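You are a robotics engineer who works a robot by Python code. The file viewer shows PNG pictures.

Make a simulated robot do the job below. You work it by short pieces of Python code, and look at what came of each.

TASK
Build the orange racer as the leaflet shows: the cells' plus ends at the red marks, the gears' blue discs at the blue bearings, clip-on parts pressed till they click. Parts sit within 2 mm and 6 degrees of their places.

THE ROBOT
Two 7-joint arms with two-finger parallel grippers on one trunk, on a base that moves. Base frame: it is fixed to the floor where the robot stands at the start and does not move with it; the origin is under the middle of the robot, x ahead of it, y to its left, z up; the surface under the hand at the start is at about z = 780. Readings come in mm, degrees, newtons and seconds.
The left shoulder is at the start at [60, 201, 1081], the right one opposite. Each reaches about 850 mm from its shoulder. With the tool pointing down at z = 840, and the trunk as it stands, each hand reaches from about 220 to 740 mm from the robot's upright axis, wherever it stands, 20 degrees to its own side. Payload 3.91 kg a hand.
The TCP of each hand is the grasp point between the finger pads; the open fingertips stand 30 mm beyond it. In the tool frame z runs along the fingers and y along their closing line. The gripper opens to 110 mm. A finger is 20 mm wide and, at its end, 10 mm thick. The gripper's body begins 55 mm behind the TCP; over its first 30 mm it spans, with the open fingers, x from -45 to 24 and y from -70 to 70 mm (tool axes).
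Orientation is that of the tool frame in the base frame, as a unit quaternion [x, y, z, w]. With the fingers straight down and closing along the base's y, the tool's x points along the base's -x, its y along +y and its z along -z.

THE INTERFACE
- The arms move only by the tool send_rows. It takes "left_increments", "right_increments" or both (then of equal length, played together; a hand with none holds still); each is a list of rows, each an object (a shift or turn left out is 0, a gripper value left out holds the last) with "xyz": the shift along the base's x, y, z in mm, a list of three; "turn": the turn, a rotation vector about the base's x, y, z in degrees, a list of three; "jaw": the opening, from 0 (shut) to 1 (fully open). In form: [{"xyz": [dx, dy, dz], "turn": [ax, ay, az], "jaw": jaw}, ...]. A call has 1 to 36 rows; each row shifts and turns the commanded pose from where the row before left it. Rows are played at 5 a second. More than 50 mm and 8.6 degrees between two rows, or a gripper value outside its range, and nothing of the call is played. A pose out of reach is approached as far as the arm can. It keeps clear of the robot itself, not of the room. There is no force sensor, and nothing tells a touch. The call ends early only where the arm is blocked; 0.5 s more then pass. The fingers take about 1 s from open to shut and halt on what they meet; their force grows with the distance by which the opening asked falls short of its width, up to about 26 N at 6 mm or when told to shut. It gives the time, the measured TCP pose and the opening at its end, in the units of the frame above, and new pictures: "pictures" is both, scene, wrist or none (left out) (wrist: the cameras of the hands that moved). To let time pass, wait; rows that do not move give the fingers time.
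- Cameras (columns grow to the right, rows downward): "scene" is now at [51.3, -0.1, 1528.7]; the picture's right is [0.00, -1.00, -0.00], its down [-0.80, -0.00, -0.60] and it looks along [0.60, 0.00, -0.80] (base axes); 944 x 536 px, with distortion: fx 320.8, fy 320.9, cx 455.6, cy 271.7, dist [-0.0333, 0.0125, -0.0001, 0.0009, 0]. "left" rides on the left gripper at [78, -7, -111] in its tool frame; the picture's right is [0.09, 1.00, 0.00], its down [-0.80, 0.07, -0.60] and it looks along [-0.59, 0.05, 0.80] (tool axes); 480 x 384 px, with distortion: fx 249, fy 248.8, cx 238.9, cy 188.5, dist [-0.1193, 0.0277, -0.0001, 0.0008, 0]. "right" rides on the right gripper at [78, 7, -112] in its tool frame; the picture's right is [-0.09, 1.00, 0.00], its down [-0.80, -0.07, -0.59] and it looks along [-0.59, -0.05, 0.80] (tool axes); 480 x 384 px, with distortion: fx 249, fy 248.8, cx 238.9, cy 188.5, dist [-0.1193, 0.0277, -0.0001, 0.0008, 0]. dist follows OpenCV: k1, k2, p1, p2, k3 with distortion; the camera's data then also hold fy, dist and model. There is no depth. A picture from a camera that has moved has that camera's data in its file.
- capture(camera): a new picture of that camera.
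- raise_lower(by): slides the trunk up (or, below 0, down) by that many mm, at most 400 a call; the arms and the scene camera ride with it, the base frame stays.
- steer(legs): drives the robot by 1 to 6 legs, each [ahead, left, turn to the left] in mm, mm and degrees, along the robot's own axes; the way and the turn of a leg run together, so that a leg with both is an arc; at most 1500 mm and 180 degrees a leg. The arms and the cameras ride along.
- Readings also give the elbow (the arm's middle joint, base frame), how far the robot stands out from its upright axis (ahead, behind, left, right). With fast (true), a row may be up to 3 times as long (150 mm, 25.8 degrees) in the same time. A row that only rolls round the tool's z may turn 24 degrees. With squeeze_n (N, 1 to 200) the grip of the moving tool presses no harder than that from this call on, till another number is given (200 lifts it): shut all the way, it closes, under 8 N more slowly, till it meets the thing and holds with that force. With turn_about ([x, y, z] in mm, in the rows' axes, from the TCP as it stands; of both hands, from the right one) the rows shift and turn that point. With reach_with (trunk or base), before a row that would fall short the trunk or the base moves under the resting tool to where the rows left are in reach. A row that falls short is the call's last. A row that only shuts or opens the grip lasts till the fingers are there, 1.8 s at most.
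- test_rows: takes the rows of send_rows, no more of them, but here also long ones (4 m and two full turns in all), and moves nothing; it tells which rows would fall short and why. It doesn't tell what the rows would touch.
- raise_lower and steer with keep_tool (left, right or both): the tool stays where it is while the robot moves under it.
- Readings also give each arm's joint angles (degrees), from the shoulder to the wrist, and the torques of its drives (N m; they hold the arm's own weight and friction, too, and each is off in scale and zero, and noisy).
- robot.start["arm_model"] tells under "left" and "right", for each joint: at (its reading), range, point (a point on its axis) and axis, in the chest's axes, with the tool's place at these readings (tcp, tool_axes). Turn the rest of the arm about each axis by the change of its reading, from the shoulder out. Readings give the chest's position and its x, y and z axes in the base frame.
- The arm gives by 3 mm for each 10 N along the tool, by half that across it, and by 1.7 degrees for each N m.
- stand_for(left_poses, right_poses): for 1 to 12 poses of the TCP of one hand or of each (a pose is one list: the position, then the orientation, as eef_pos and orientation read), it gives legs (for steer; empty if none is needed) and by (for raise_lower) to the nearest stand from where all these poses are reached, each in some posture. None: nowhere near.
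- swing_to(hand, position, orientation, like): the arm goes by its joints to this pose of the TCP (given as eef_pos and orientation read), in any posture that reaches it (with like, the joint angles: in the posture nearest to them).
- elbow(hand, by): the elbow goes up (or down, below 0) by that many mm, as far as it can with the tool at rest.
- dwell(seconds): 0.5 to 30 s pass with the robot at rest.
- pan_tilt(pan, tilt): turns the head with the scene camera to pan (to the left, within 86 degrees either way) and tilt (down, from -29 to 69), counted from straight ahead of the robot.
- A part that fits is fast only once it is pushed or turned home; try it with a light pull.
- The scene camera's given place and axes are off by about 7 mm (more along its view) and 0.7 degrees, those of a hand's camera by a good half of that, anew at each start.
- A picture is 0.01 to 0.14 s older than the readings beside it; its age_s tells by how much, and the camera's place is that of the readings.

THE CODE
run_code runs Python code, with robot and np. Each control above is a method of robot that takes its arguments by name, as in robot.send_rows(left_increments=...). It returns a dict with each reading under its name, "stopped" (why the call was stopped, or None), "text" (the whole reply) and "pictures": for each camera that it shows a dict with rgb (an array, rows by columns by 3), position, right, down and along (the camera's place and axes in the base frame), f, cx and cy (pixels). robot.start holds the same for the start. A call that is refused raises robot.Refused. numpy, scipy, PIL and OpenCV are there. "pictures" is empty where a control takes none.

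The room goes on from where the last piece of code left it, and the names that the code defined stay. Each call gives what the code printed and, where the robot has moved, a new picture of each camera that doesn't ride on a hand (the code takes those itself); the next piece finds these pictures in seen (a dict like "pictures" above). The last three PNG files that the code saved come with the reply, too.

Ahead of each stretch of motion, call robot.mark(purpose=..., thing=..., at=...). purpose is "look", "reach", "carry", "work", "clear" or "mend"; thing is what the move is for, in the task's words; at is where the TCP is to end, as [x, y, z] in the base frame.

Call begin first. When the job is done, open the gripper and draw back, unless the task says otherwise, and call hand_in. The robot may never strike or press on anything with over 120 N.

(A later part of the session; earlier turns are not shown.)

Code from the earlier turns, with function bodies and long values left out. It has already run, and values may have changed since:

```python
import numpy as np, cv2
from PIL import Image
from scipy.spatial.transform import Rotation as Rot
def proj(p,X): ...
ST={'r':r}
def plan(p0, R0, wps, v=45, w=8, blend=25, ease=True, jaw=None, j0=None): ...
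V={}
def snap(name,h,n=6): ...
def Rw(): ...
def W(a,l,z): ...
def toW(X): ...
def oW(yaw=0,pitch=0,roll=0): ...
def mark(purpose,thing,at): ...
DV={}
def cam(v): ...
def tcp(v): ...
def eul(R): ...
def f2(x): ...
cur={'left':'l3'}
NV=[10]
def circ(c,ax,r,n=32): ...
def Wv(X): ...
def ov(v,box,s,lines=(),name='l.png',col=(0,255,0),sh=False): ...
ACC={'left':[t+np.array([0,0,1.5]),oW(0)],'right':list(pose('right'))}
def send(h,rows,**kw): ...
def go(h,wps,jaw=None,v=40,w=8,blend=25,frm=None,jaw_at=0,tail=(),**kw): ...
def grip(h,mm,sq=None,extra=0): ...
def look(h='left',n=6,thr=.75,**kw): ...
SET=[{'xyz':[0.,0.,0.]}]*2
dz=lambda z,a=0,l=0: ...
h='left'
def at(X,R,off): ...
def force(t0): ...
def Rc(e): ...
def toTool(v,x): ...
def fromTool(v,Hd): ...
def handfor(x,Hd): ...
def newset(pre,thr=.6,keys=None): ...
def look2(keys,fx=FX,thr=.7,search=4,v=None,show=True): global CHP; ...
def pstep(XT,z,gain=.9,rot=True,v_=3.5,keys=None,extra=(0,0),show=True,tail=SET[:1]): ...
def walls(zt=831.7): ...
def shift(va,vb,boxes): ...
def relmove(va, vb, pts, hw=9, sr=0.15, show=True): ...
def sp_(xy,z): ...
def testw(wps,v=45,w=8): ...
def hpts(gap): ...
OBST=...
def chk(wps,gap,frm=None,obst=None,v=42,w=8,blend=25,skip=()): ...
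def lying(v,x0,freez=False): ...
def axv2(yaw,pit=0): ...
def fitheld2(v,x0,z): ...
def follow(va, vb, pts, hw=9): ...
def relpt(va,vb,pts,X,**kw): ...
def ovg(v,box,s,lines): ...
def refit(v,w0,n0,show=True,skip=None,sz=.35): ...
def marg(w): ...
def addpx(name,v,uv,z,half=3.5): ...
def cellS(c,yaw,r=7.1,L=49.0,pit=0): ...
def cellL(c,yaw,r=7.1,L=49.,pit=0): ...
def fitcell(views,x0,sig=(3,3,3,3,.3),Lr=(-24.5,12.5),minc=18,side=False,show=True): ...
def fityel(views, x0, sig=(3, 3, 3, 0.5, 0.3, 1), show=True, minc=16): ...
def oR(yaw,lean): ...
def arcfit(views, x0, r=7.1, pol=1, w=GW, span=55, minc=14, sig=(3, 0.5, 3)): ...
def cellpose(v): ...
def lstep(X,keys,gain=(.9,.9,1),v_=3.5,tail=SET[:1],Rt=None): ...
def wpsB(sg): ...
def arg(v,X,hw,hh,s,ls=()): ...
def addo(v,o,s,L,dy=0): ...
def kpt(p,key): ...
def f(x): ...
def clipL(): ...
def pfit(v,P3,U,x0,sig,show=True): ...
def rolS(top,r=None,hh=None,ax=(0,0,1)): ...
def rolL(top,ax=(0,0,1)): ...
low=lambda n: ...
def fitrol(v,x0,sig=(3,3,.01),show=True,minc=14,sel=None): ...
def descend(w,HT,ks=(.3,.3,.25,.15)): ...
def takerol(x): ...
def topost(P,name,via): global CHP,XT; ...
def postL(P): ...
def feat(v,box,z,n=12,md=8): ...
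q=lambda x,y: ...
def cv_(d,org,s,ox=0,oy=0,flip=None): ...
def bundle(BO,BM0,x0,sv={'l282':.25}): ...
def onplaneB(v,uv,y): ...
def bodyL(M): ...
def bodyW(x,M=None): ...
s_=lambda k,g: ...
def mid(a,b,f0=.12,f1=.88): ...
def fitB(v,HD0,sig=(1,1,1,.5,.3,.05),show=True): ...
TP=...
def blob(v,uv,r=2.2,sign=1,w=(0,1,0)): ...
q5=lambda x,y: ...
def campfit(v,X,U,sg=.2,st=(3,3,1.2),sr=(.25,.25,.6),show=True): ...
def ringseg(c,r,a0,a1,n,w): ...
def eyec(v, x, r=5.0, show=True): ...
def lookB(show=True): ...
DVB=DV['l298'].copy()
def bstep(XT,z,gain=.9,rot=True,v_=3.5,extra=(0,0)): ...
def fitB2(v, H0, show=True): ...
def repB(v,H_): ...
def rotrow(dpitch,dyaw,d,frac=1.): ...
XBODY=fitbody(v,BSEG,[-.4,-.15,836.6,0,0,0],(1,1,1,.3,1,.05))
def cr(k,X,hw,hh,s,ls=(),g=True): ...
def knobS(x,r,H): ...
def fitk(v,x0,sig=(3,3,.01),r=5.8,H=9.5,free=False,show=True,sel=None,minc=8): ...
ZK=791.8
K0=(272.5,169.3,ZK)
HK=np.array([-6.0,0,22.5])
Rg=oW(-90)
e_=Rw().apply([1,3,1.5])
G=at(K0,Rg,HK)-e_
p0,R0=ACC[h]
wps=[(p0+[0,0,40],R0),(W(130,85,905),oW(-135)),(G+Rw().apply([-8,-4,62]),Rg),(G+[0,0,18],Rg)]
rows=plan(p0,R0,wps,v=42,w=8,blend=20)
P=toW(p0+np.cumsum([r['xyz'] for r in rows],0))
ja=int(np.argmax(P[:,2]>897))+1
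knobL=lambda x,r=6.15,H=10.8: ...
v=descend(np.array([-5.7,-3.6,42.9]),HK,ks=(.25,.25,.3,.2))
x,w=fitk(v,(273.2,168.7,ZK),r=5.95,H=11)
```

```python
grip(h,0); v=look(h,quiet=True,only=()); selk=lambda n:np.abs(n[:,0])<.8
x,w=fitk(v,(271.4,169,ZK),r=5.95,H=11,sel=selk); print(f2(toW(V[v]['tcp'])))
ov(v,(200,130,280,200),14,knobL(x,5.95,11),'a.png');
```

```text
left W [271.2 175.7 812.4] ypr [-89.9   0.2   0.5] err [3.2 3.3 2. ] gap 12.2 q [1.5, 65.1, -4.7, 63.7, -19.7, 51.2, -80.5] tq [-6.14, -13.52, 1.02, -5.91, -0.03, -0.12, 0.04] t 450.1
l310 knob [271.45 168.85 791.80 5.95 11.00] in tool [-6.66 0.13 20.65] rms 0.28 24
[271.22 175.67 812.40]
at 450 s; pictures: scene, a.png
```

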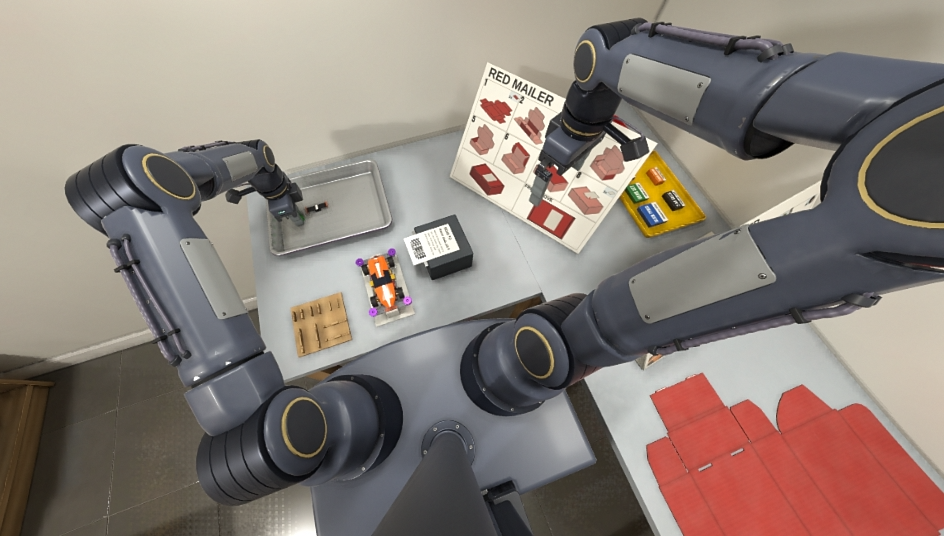

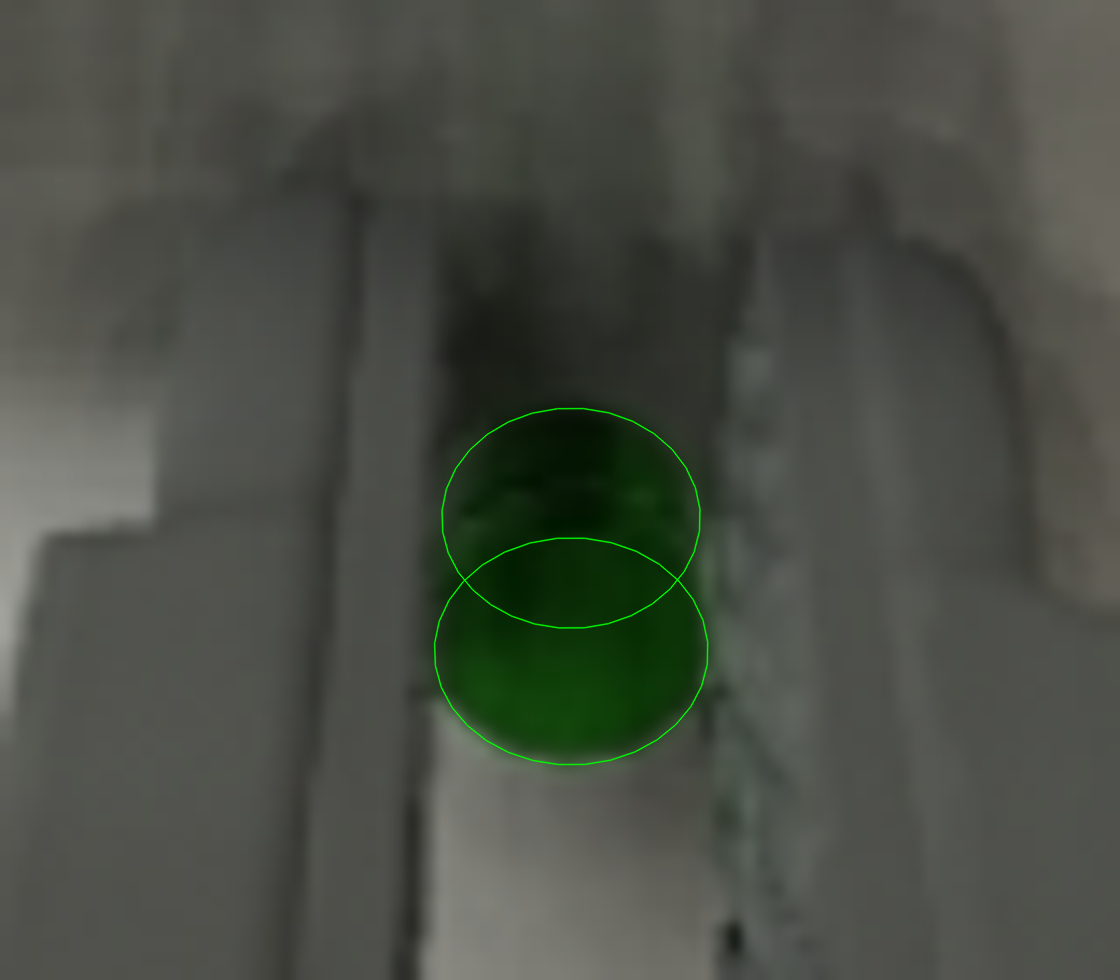

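```python
t,R_=tcp(v); HD=(np.array([-6.55,.05,31.5]),R_.inv()*Rw()*Rot.from_euler('z',eul(R_)[0]+180,degrees=True))
XT=np.array([61.0,0,838.5,0,0,0]); pT,RT_=handfor(XT,HD); print(f2(toW(pT)),eul(RT_))
p0,R0=ACC[h]; e_=Rw().apply([.5,1.5,2])
wps=[(p0+[0,0,58],R0),(W(170,85,900),oW(-135)),(pT-e_+Rw().apply([4,2,38]),RT_),(pT-e_+[0,0,20],RT_)]
print(chk(wps,13,v=42,blend=20))
mark('carry','green knob',pT)
go(h,wps,v=42,w=8,blend=20,tail=SET)
NV[0]+=1; v='l'+str(NV[0]); snap(v,h,6); cur[h]=v; DV[v]=DVB.copy()
y=fromTool(v,HD); print(f2(y))
ov(v,(130,60,350,240),6,TP+bodyW(XBODY)+knobL(y[:3]+[0,0,11],5.95,11),'a.png');
```

```text
[67.80 0.18 869.95] [180.    0.2   0.5]
{'table': (7.4, 'f'), 'wing': (8.7, 'f'), 'bumpR': (13.3, 'f'), 'mid': (15.5, 'f'), 'wheelsR': (16.5, 'f'), 'car': (2.4, 'f')}
left W [ 68.7  -0.6 891.3] ypr [-179.8    0.5    0.7] err [1.4 0.7 3.4] gap 12.1 q [-14.2, 46.4, 12.5, 107.1, -40.2, 44.0, -121.9] tq [-4.05, -10.09, 1.92, -3.85, 0.04, -0.09, 0.0] t 453.6
[62.64 -2.04 859.71 -0.02 0.49 -0.31]
at 454 s; pictures: scene, a.png
```

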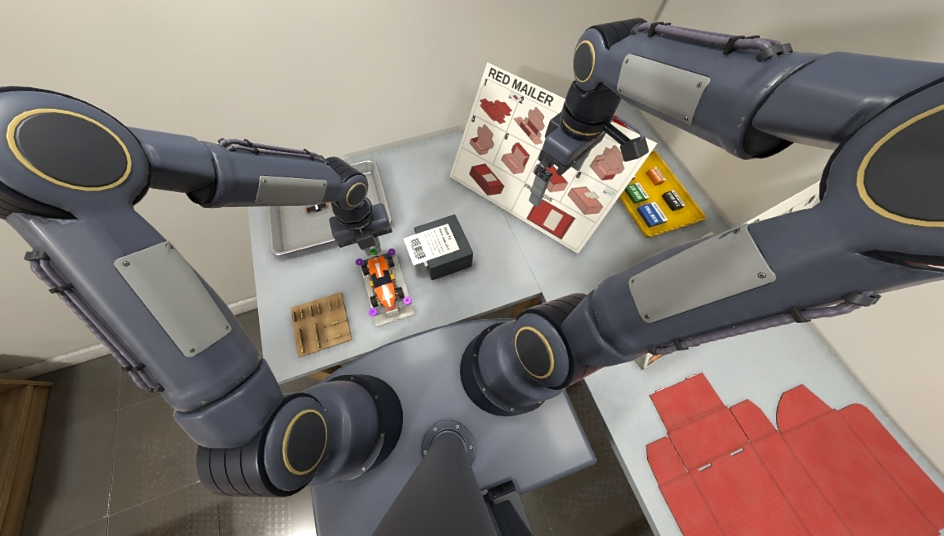

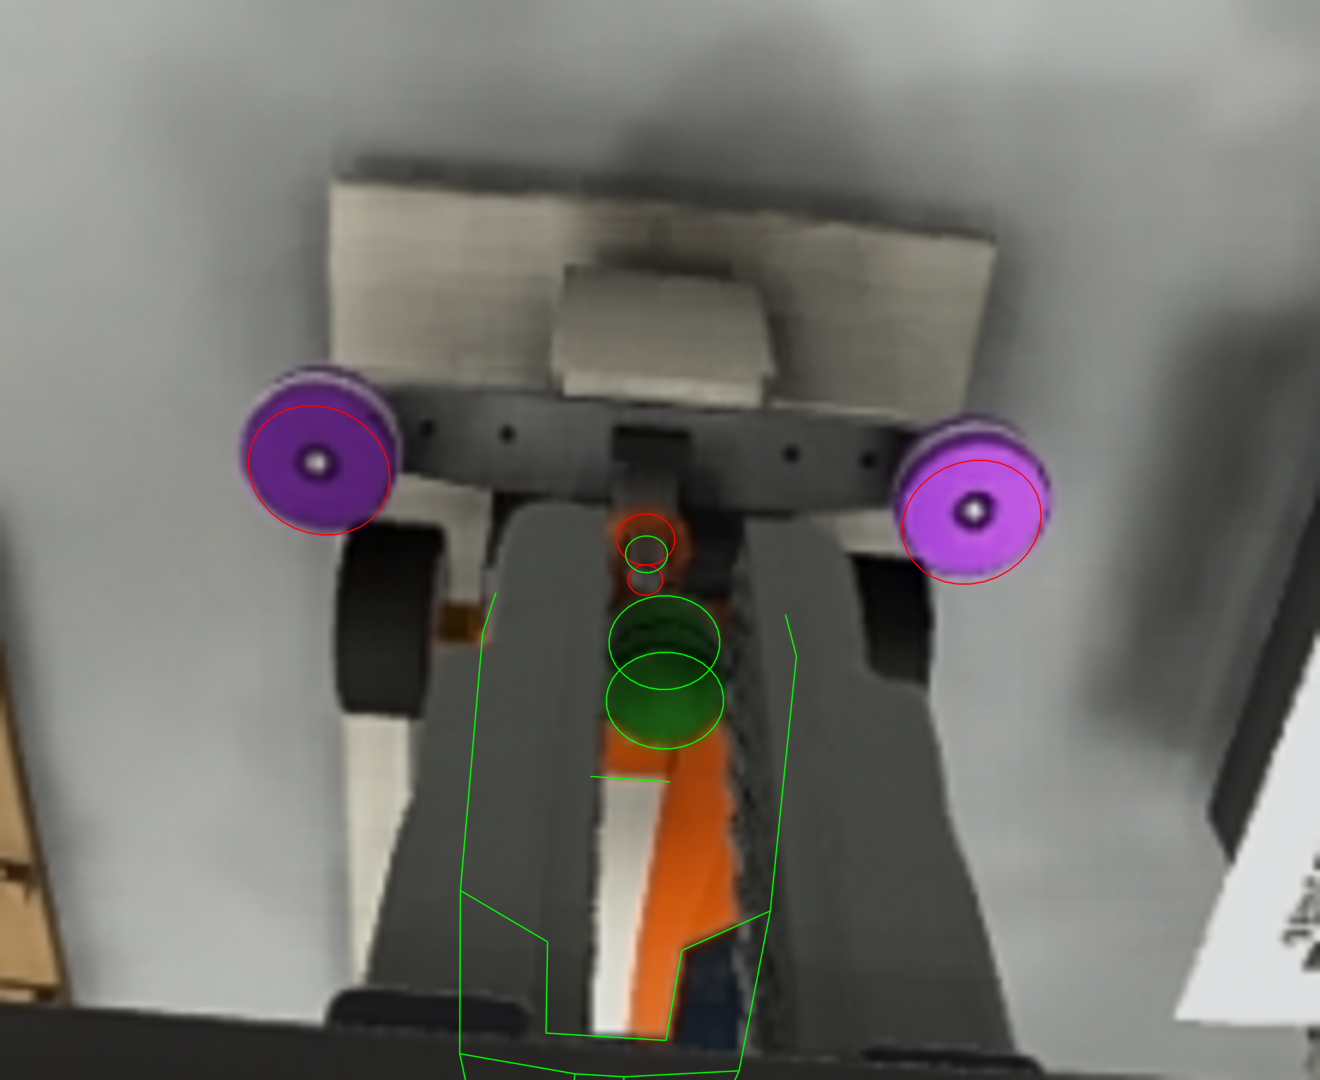

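```python
q6=lambda x,y:((x+.5)/6-.5+130,(y+.5)/6-.5+60)
HOL=[(67,28,821),(67,18,821),(67,-18,821),(67,-28,821)]
def lookK(v=None,show=True):
    if v is None:
        NV[0]+=1; v='l'+str(NV[0]); snap(v,h,8); cur[h]=v; DV[v]=DVB.copy()
    P=[(65.8,40,830.5),(65.8,-40,830.5)]; c=cam(v); g=V[v]['f32']; U=[]
    for X in P:
        u=proj(c,Wv(np.array([X],float)))[0]; x0,y0=np.round(u).astype(int); sub=g[y0-7:y0+8,x0-7:x0+8]
        sc=cv2.GaussianBlur(sub[...,1].astype(np.float32),(0,0),1)-cv2.GaussianBlur(sub[...,1].astype(np.float32),(0,0),3); j,i=np.unravel_index(sc.argmax(),sc.shape)
        U.append(blob(v,(x0-7+i,y0-7+j)))
    campfit(v,P,U,sg=.15,show=False); sg=[.15,.15]
    for X in HOL:
        u=proj(cam(v),Wv(np.array([X],float)))[0]; b=blob(v,u,2,-1,(1/3,1/3,1/3))
        if np.linalg.norm(b-u)<1.2: P.append(X);U.append(b);sg.append(.25)
    campfit(v,P,U,sg=sg,show=show); t=tcp(v)[0]; V[v]['err']=np.r_[toW(t)-toW(ACC[h][0]),0,0,0]; return v
lookK(v); y=fromTool(v,HD); print(f2(y),f2(V[v]['err']))
fitk(v,y[:3]+[0,0,11],r=5.95,H=11,sel=lambda n:(np.abs(n[:,0])<.8)&(n[:,1]>0))
def gam(v,box,s,ls,g=.45,k=1.7):
    V['tmp']=dict(V[v]); V['tmp']['rgb']=np.clip(255*(V[v]['f32']/255)**g*k-70,0,255).astype(np.uint8); DV['tmp']=DV[v]; return ov('tmp',box,s,ls,None)
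PL=[(circ((61.0,0,844.8),(0,0,1),2),(255,0,0)),(circ((61.0,0,838),(0,0,1),5.2),(255,255,0))]
Image.fromarray(np.hstack([gam(v,(220,125,260,190),18,[]),gam(v,(220,125,260,190),18,PL+knobL(y[:3]+[0,0,11],5.95,11))])).save('a.png')
```

```text
DV [-1.13 -0.96 -1.30 -0.06 -0.07 -0.67] sd [0.31 0.32 0.29 0.25 0.25 0.18] res [[0.03, 0.14], [0.02, 0.06], [0.13, -0.46], [-0.16, -0.28], [0.09, 0.01], [-0.22, 0.0]]
[61.01 -2.17 858.58 -0.50 0.19 -0.27] [0.62 -0.59 2.05 0.00 0.00 0.00]
l311 knob [61.25 -2.21 869.58 5.95 11.00] in tool [-6.44 0.18 20.50] rms 0.12 12
at 454 s; pictures: a.png
```

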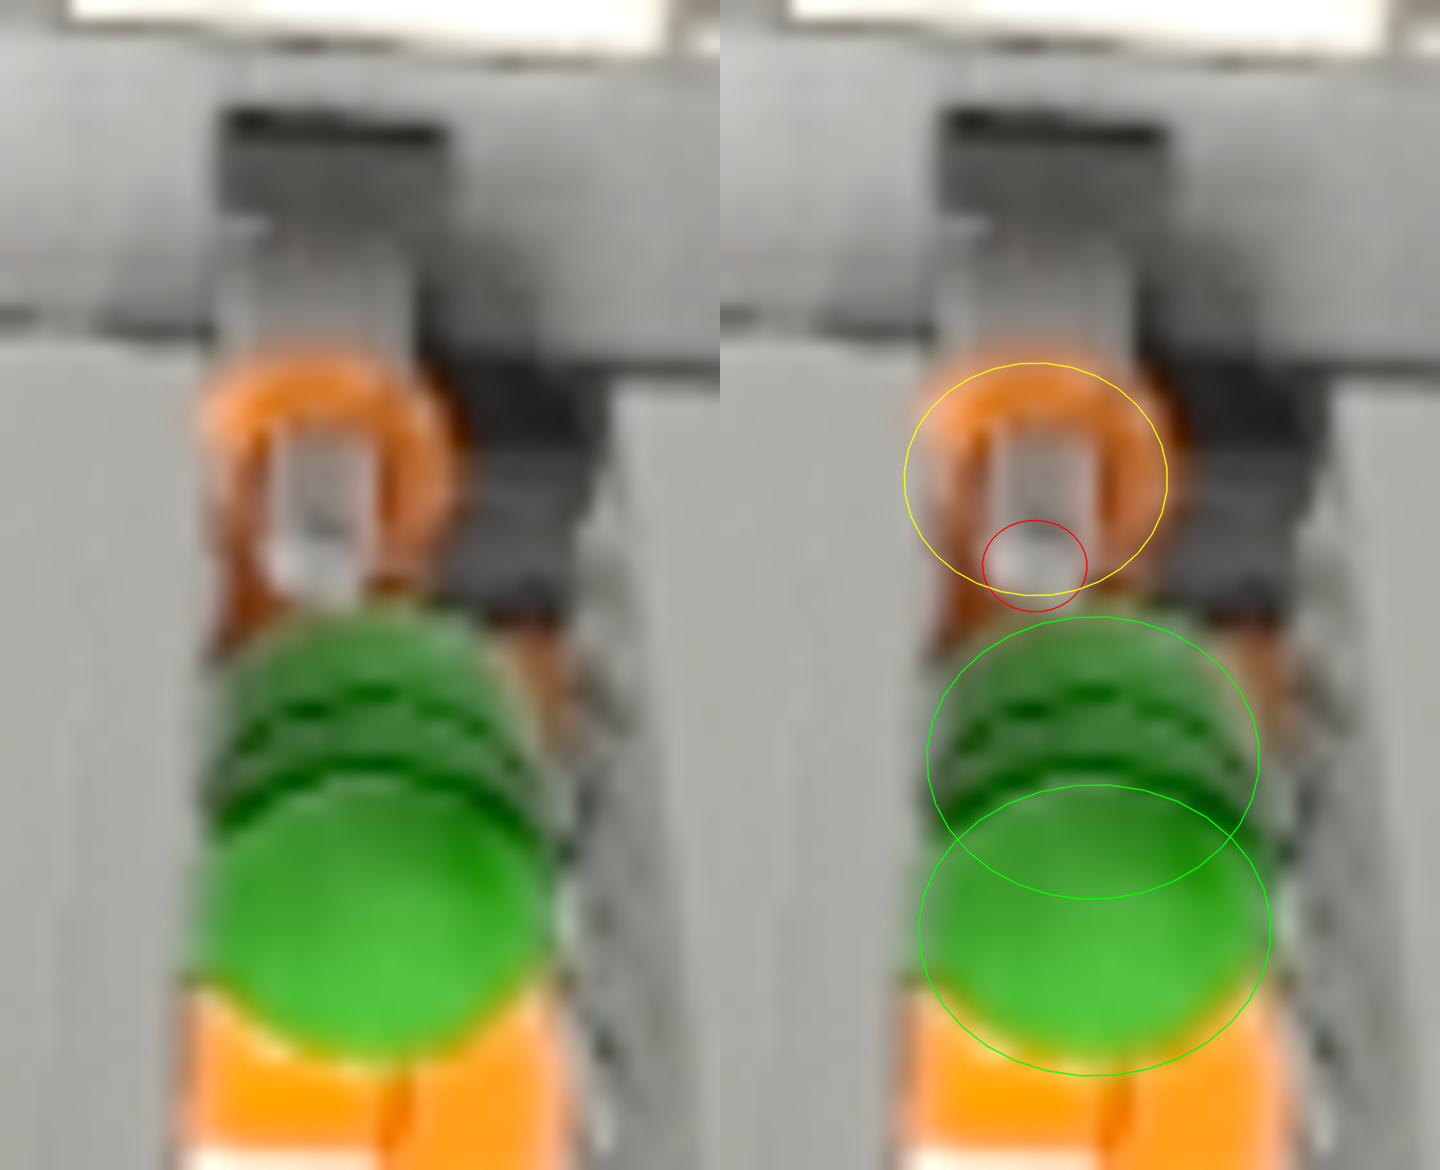

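```python
HD=(np.array([-6.5,.1,31.5]),HD[1]); XT=np.array([61.1,-.25,838.5,0,0,0]); DVB=DV[v].copy()
def kstep(XT,z,gain=.9,rot=False,v_=3.5,extra=(0,0),lk=None):
    x=fromTool(cur[h],HD); d=np.r_[(XT[:2]-x[:2])*gain+extra,z-x[2]]
    dR=Rc(XT[3:])*Rc(x[3:]).inv() if rot else Rot.identity(); dRb=Rw()*dR*Rw().inv()
    off=ACC[h][1].apply(HD[0]); lat=Rw().apply([d[0],d[1],0])+off-dRb.apply(off)
    n=max(1,int(np.ceil(abs(d[2])/v_))); n1=max(1,(n+1)//2); rv=dRb.as_rotvec(degrees=True)
    wz=np.linspace(1.3,.7,n); wz/=wz.sum()
    rows=[{'xyz':[float(a) for a in lat*(i<n1)/n1+[0,0,d[2]*wz[i]]],'turn':[float(a) for a in rv*(i<n1)/n1]} for i in range(n)]
    send(h,rows+SET); v=(lk or lookK)(); y=fromTool(v,HD)
    print('cmd',f2(d),'got',f2(y[:3]-x[:3]),'now',f2(y),'gap',V[v]['gap'],'err',f2(V[v]['err'][:3])); return y
y=kstep(XT,847.5,gain=.85); v=cur[h]; TQ0=list(ST['r']['left_joint torques'])
Image.fromarray(np.hstack([gam(v,(220,125,260,190),18,[]),gam(v,(220,125,260,190),18,PL+knobL(y[:3]+[0,0,11],5.95,11))])).save('a.png')
```

```text
DV [-0.03 -0.27 -0.12 -0.04 -0.03 -0.49] sd [0.26 0.27 0.28 0.25 0.24 0.17] res [[-0.01, 0.04], [0.08, 0.06], [0.08, -0.22], [-0.0, -0.07], [-0.34, -0.01]]
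cmd [0.03 1.68 -11.08] got [0.80 2.81 -10.91] now [61.87 0.58 847.67 -0.32 0.24 -0.25] gap 12.1 err [1.42 0.56 2.21]
at 455 s; pictures: scene, a.png
```

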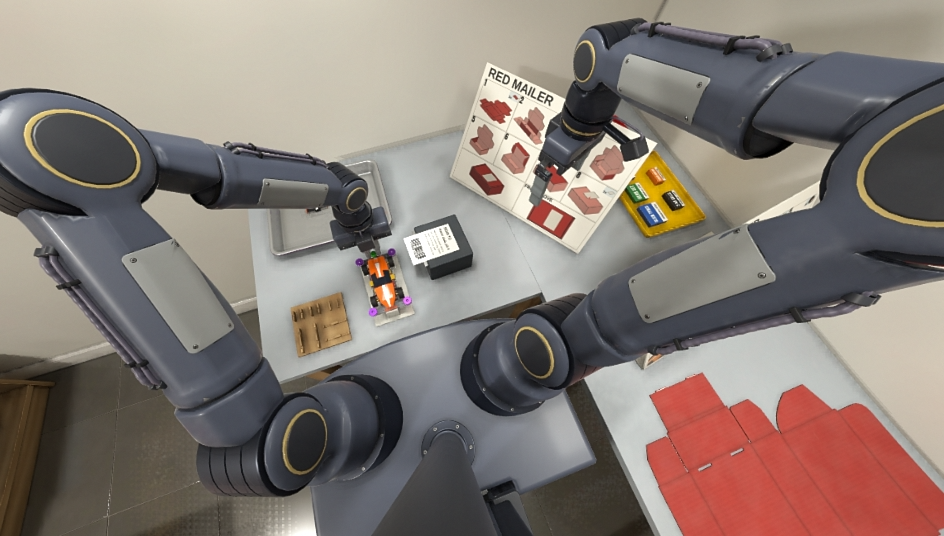

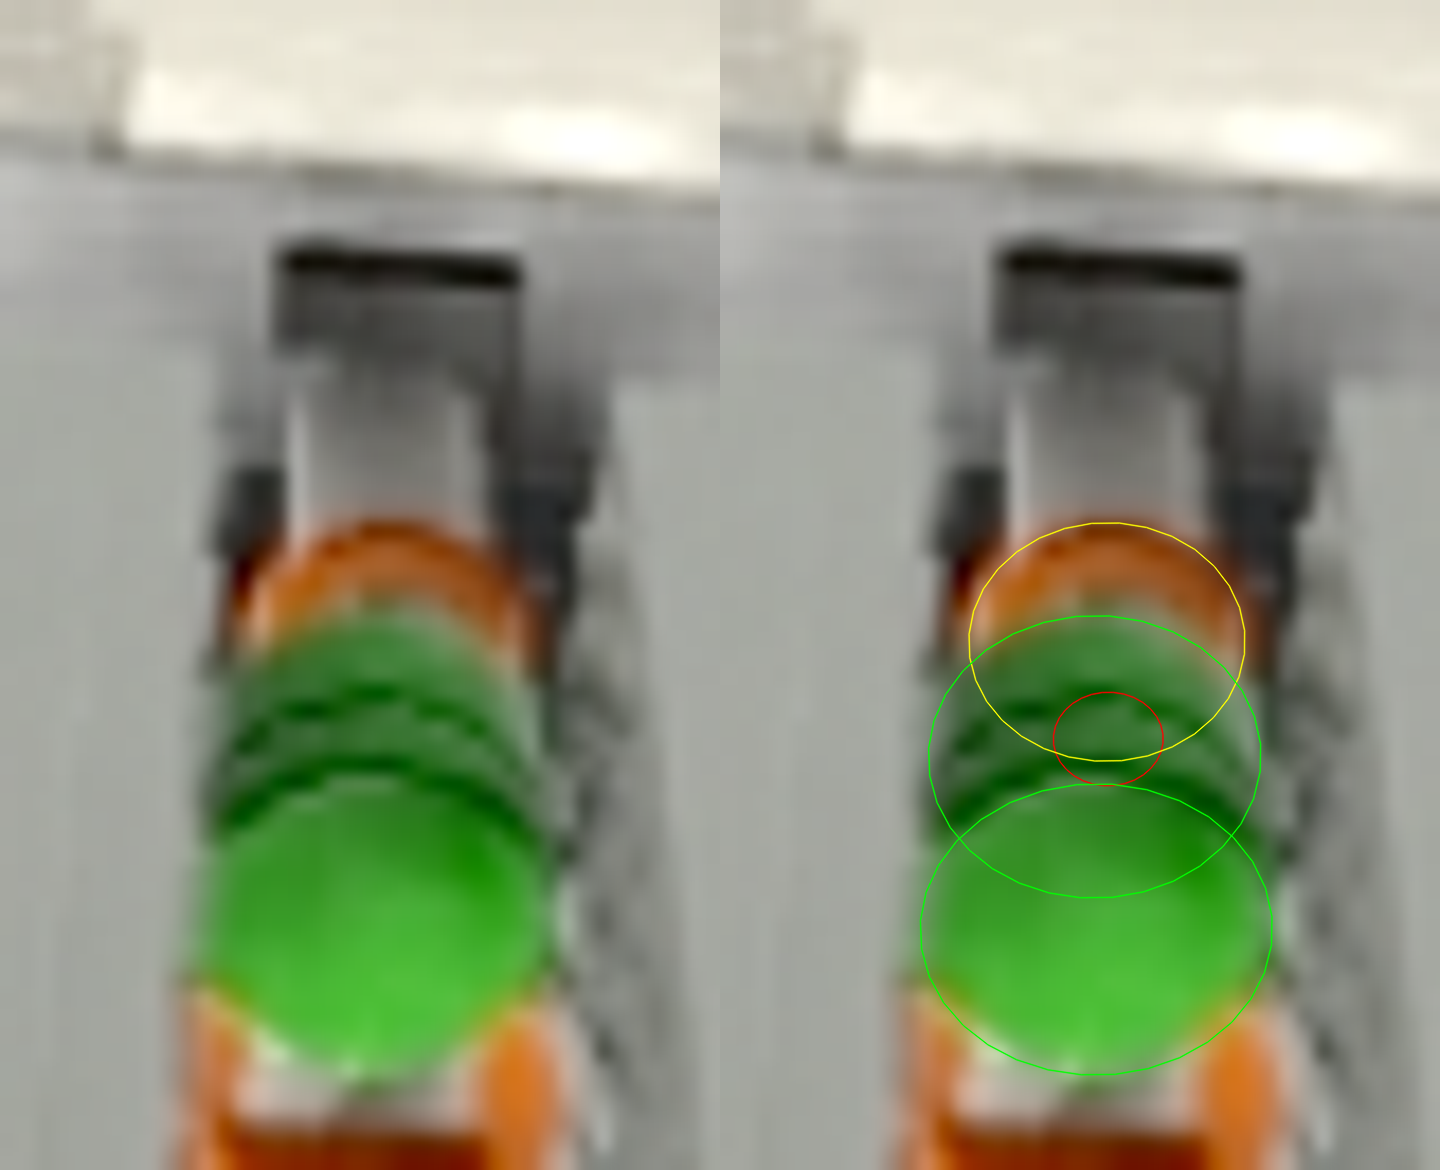

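```python
XT[:2]=[61.1,-.1]
y=kstep(XT,845.3,gain=.8,v_=1.5); print(f2(force(TQ0)))
```

```text
DV [-1.59 -1.71 -0.37 -0.07 -0.06 -0.54] sd [0.25 0.26 0.26 0.25 0.25 0.18] res [[-0.05, 0.12], [0.03, 0.06], [0.24, -0.3], [0.01, -0.18], [0.08, -0.1], [-0.3, 0.02]]
cmd [-0.61 -0.55 -2.37] got [-0.40 -0.51 -3.36] now [61.47 0.07 844.31 -0.37 0.20 -0.28] gap 12.1 err [1.62 0.60 1.23]
[0.11 0.32 -0.04]
at 456 s; pictures: scene
```

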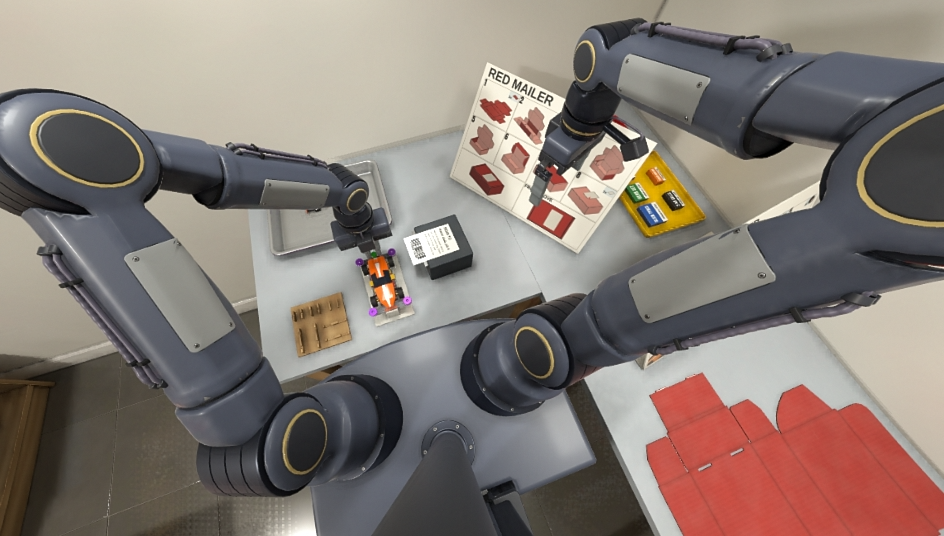

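```python
y=kstep(XT,841,gain=.7,v_=1.8); print(f2(force(TQ0))); v=cur[h]
Image.fromarray(np.hstack([gam(v,(220,125,260,190),18,[]),gam(v,(220,125,260,190),18,PL+knobL(y[:3]+[0,0,11],5.95,11))])).save('a.png')
```

```text
DV [-1.98 -1.66 -0.14 -0.07 -0.05 -0.58] sd [0.24 0.25 0.26 0.25 0.25 0.18] res [[0.01, 0.1], [0.06, 0.07], [0.01, -0.29], [0.09, -0.19], [-0.42, -0.05]]
cmd [-0.26 -0.12 -3.31] got [-0.32 -0.59 -2.87] now [61.15 -0.51 841.44 -0.41 0.21 -0.28] gap 12.1 err [1.56 0.14 1.67]
[-0.05 0.16 -0.46]
at 457 s; pictures: scene, a.png
```

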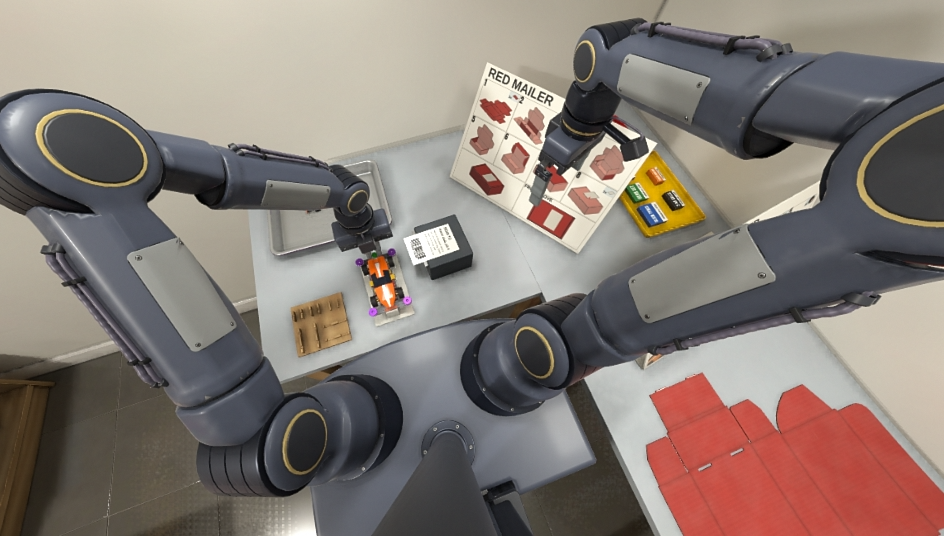

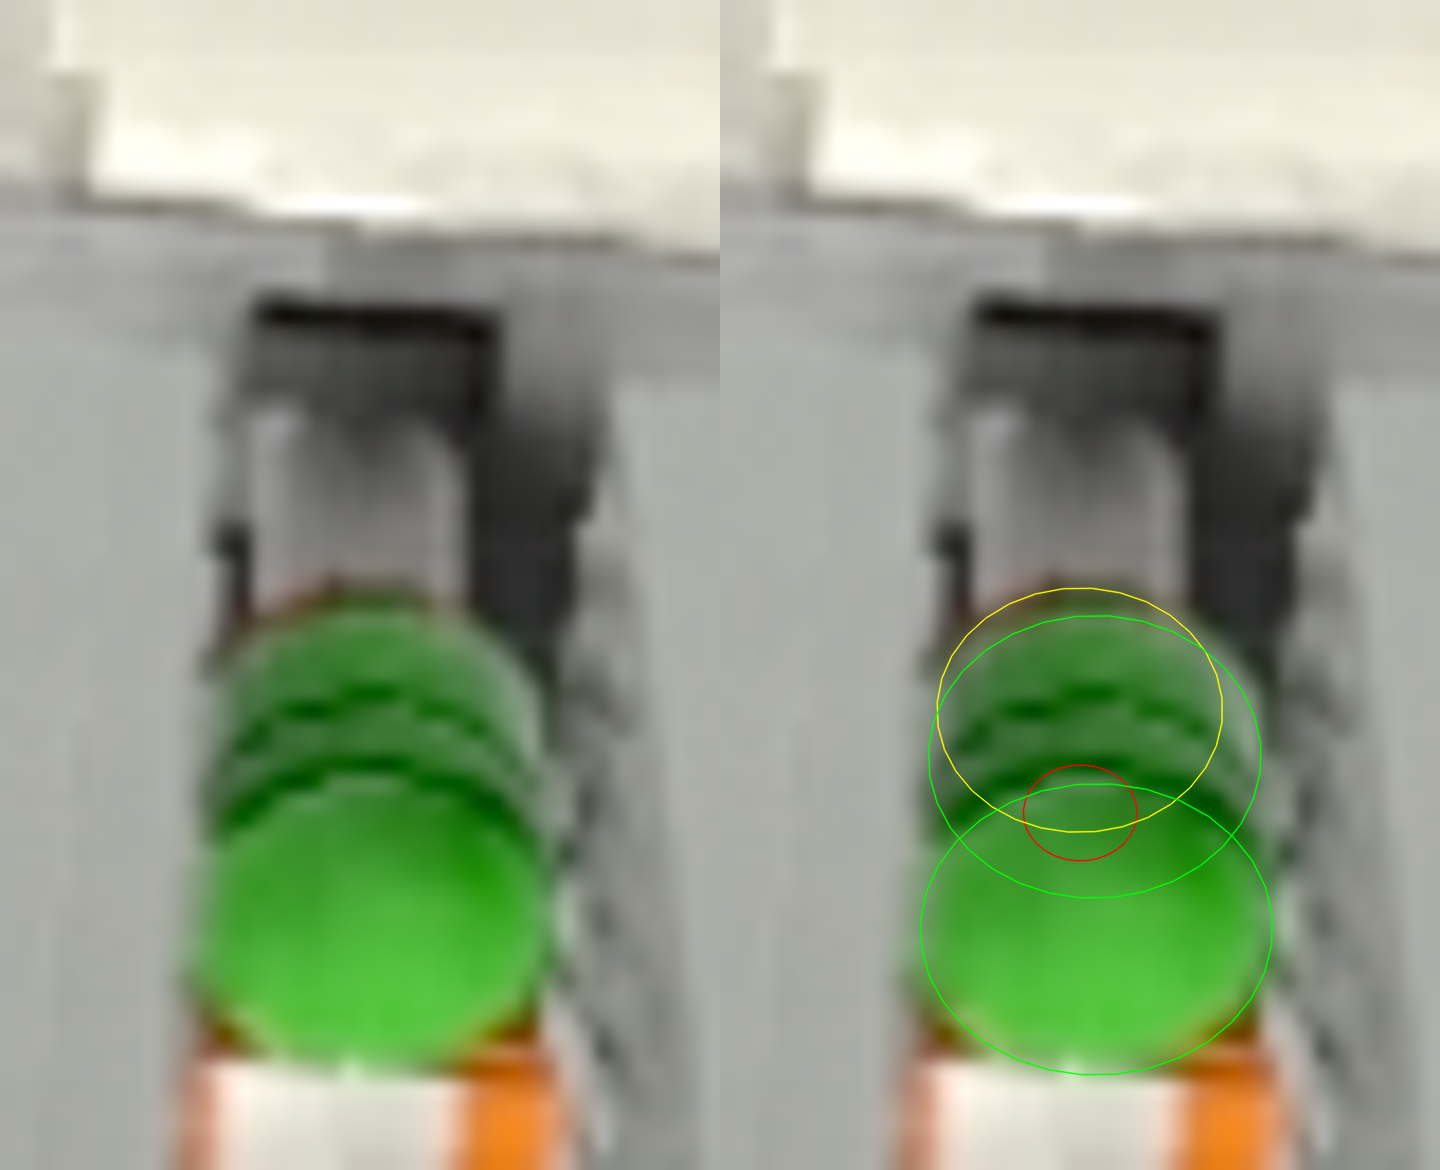

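```python
mark('work','green knob: press it onto the tail post',ACC[h][0]+[0,0,-7])
send(h,[dz(-2.3,0,.3),dz(-2),dz(-1.7),dz(-1.3)]+SET); v=lookK(); y=fromTool(v,HD); print(f2(y),V[v]['gap'],f2(V[v]['err'][:3]),f2(force(TQ0))); VP=v
fitk(v,y[:3]+[0,0,11],r=5.95,H=11,sel=lambda n:(np.abs(n[:,0])<.8)&(n[:,1]>0))
Image.fromarray(np.hstack([gam(v,(220,125,260,190),18,[]),gam(v,(220,125,260,190),18,PL+knobL(y[:3]+[0,0,11],5.95,11))])).save('a.png')
```

```text
DV [-0.18 -1.56 -0.56 -0.05 -0.04 -0.54] sd [0.25 0.24 0.30 0.25 0.25 0.18] res [[-0.08, 0.13], [0.17, 0.03], [0.59, -0.69], [0.17, -0.28], [-0.67, 0.88], [-0.55, -0.21]]
[60.90 -0.33 838.47 -0.24 0.60 -0.10] 12.1 [1.53 -0.07 5.95] [3.58 -2.64 -10.45]
l315 knob [58.53 0.05 849.47 5.95 11.00] in tool [-9.08 -0.21 20.54] rms 0.64 12
at 458 s; pictures: scene, a.png
```

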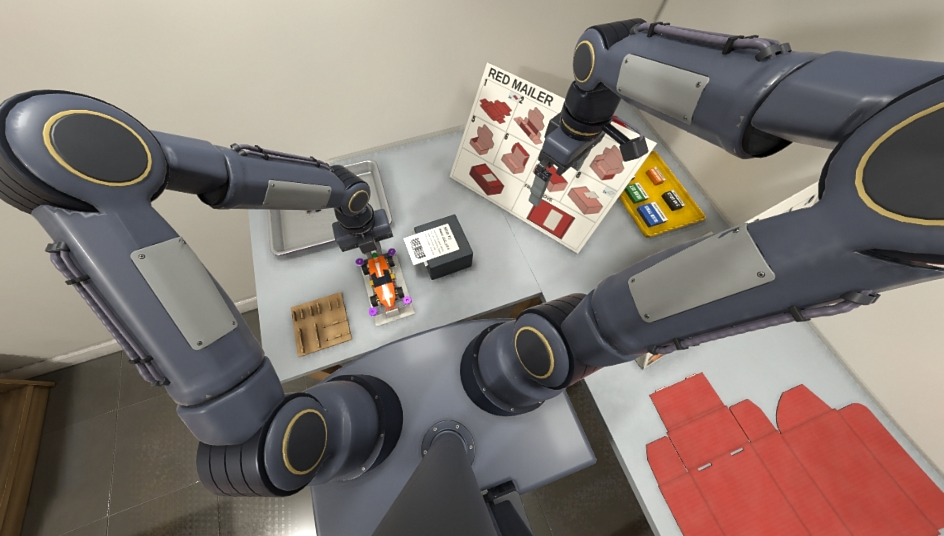

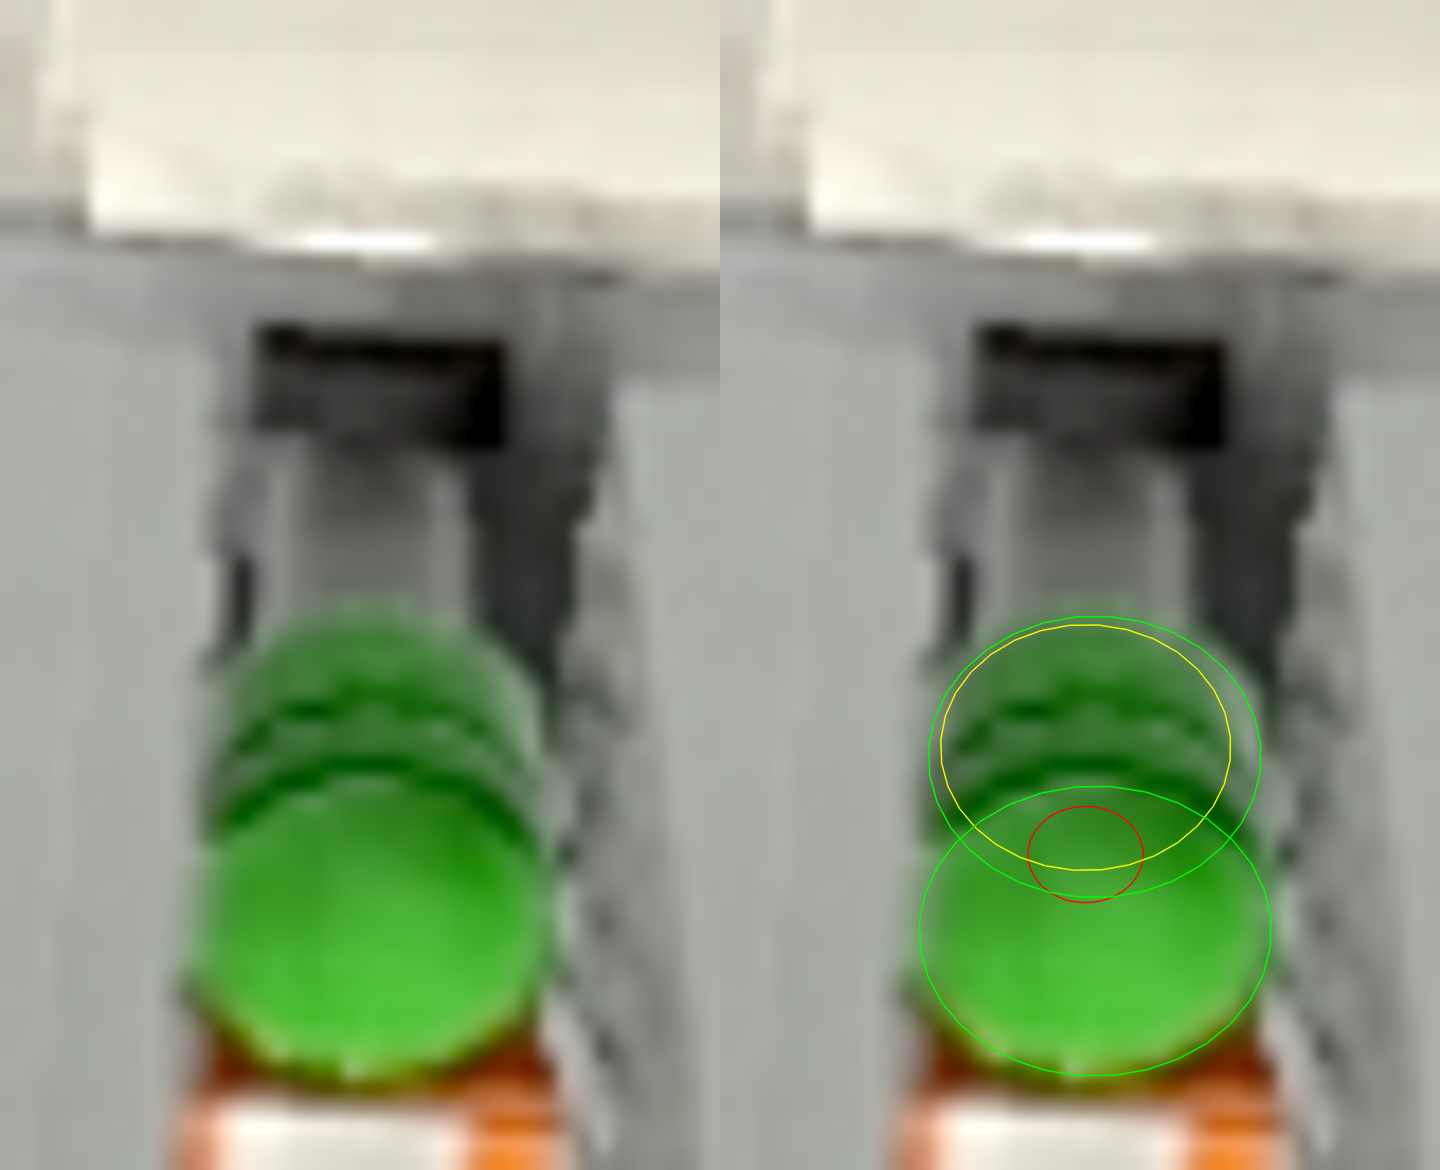

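```python
mark('work','green knob: light pull to check it',ACC[h][0]+[0,0,8])
send(h,[dz(3.3),dz(2.7),dz(1.8)]+SET); v=lookK(); y=fromTool(v,HD); print(f2(y),V[v]['gap'],f2(V[v]['err'][:3]),f2(force(TQ0)))
stat=feat(VP,(335,100,470,225),852,12)+feat(VP,(10,130,135,225),785,8)+feat(VP,(175,85,310,125),790,6)
relmove(VP,v,stat)
Image.fromarray(np.hstack([ovg(k,(160,80,320,225),5,[]) for k in (VP,v)])).save('b.png')
```

```text
DV [-1.49 -0.72 -3.42 -0.05 -0.03 -0.80] sd [0.23 0.24 0.26 0.25 0.24 0.18] res [[-0.05, 0.09], [0.03, 0.01], [0.35, -0.79], [0.14, -0.01], [-0.58, 0.07]]
[60.82 -0.36 838.75 -0.50 0.13 -0.25] 12.1 [1.18 -0.05 -1.51] [-0.03 0.05 0.29]
n 18 move [-0.20 -0.03 3.49] rot [-0.12 -0.60 0.06] sd [0.14 0.09 0.09] rms px 0.27
at 459 s; pictures: scene, b.png
```

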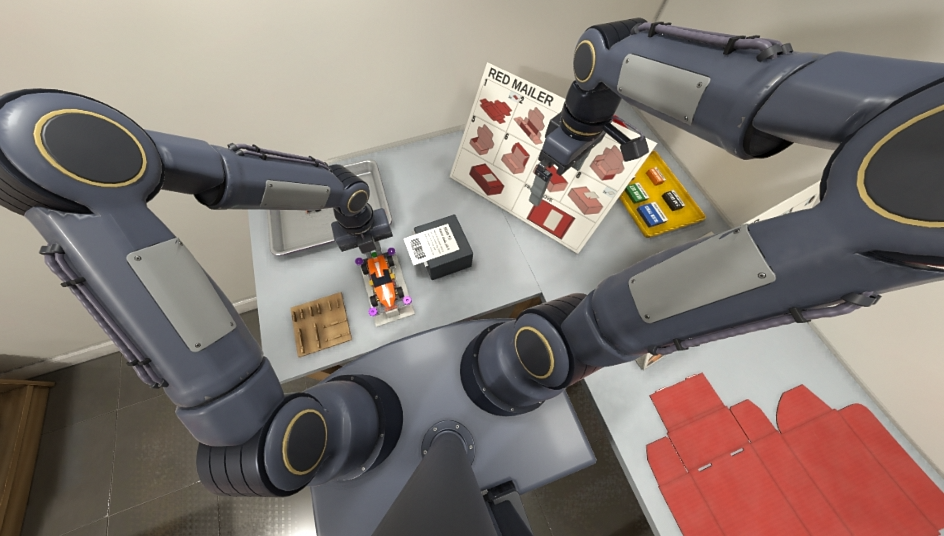

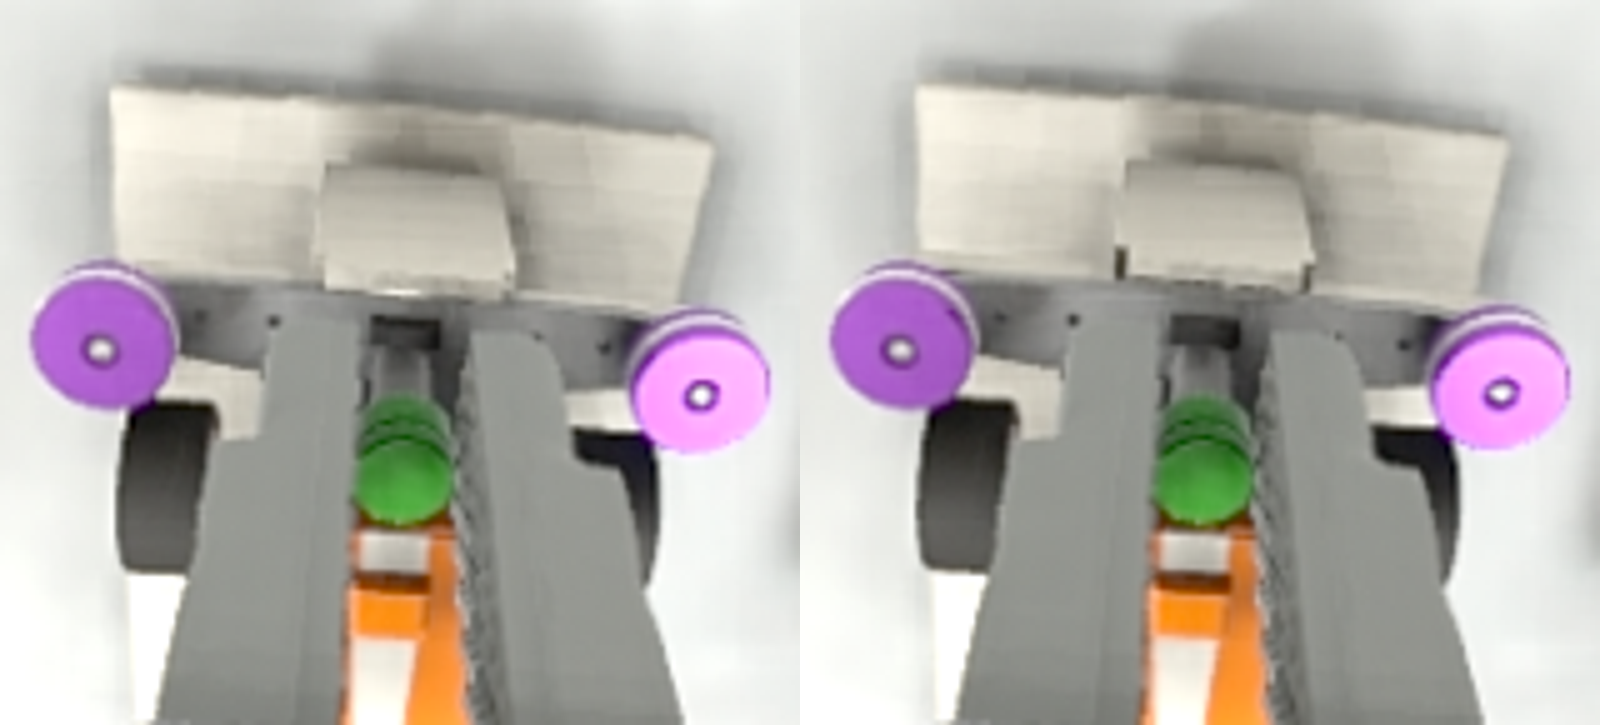

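```python
mark('clear','green knob',ACC[h][0]+[0,0,40])
send(h,[dz(-2.4),dz(-1.7)]+SET[:1])
grip(h,19)
v=lookK(); print(f2(fromTool(v,HD)))
Image.fromarray(np.vstack([ov('l276',(185,0,320,62),11,[],None),np.hstack([ov('l254',(295,0,365,95),10,[],None),ov('l243',(215,0,295,95),10,[],None)])[:,:1485]])).save('a.png')
Image.fromarray(ovg(v,(160,80,320,225),6,[])).save('b.png')
```

```text
left W [ 68.9   3.1 869.4] ypr [-179.6    0.5    0.7] err [2.4 3.2 1.8] gap 19.0 q [-13.8, 48.9, 11.1, 107.3, -42.1, 41.1, -120.9] tq [-4.7, -10.17, 1.82, -3.68, -0.04, -0.14, 0.06] t 460.7
DV [-1.32 -1.83 0.18 -0.04 0.00 -0.96] sd [0.23 0.24 0.28 0.25 0.24 0.17] res [[0.07, 0.02], [0.11, 0.04], [-0.25, -0.17], [-0.35, 0.03]]
[61.31 0.66 838.17 -0.55 0.27 -0.27]
at 461 s; pictures: scene, a.png, b.png
```

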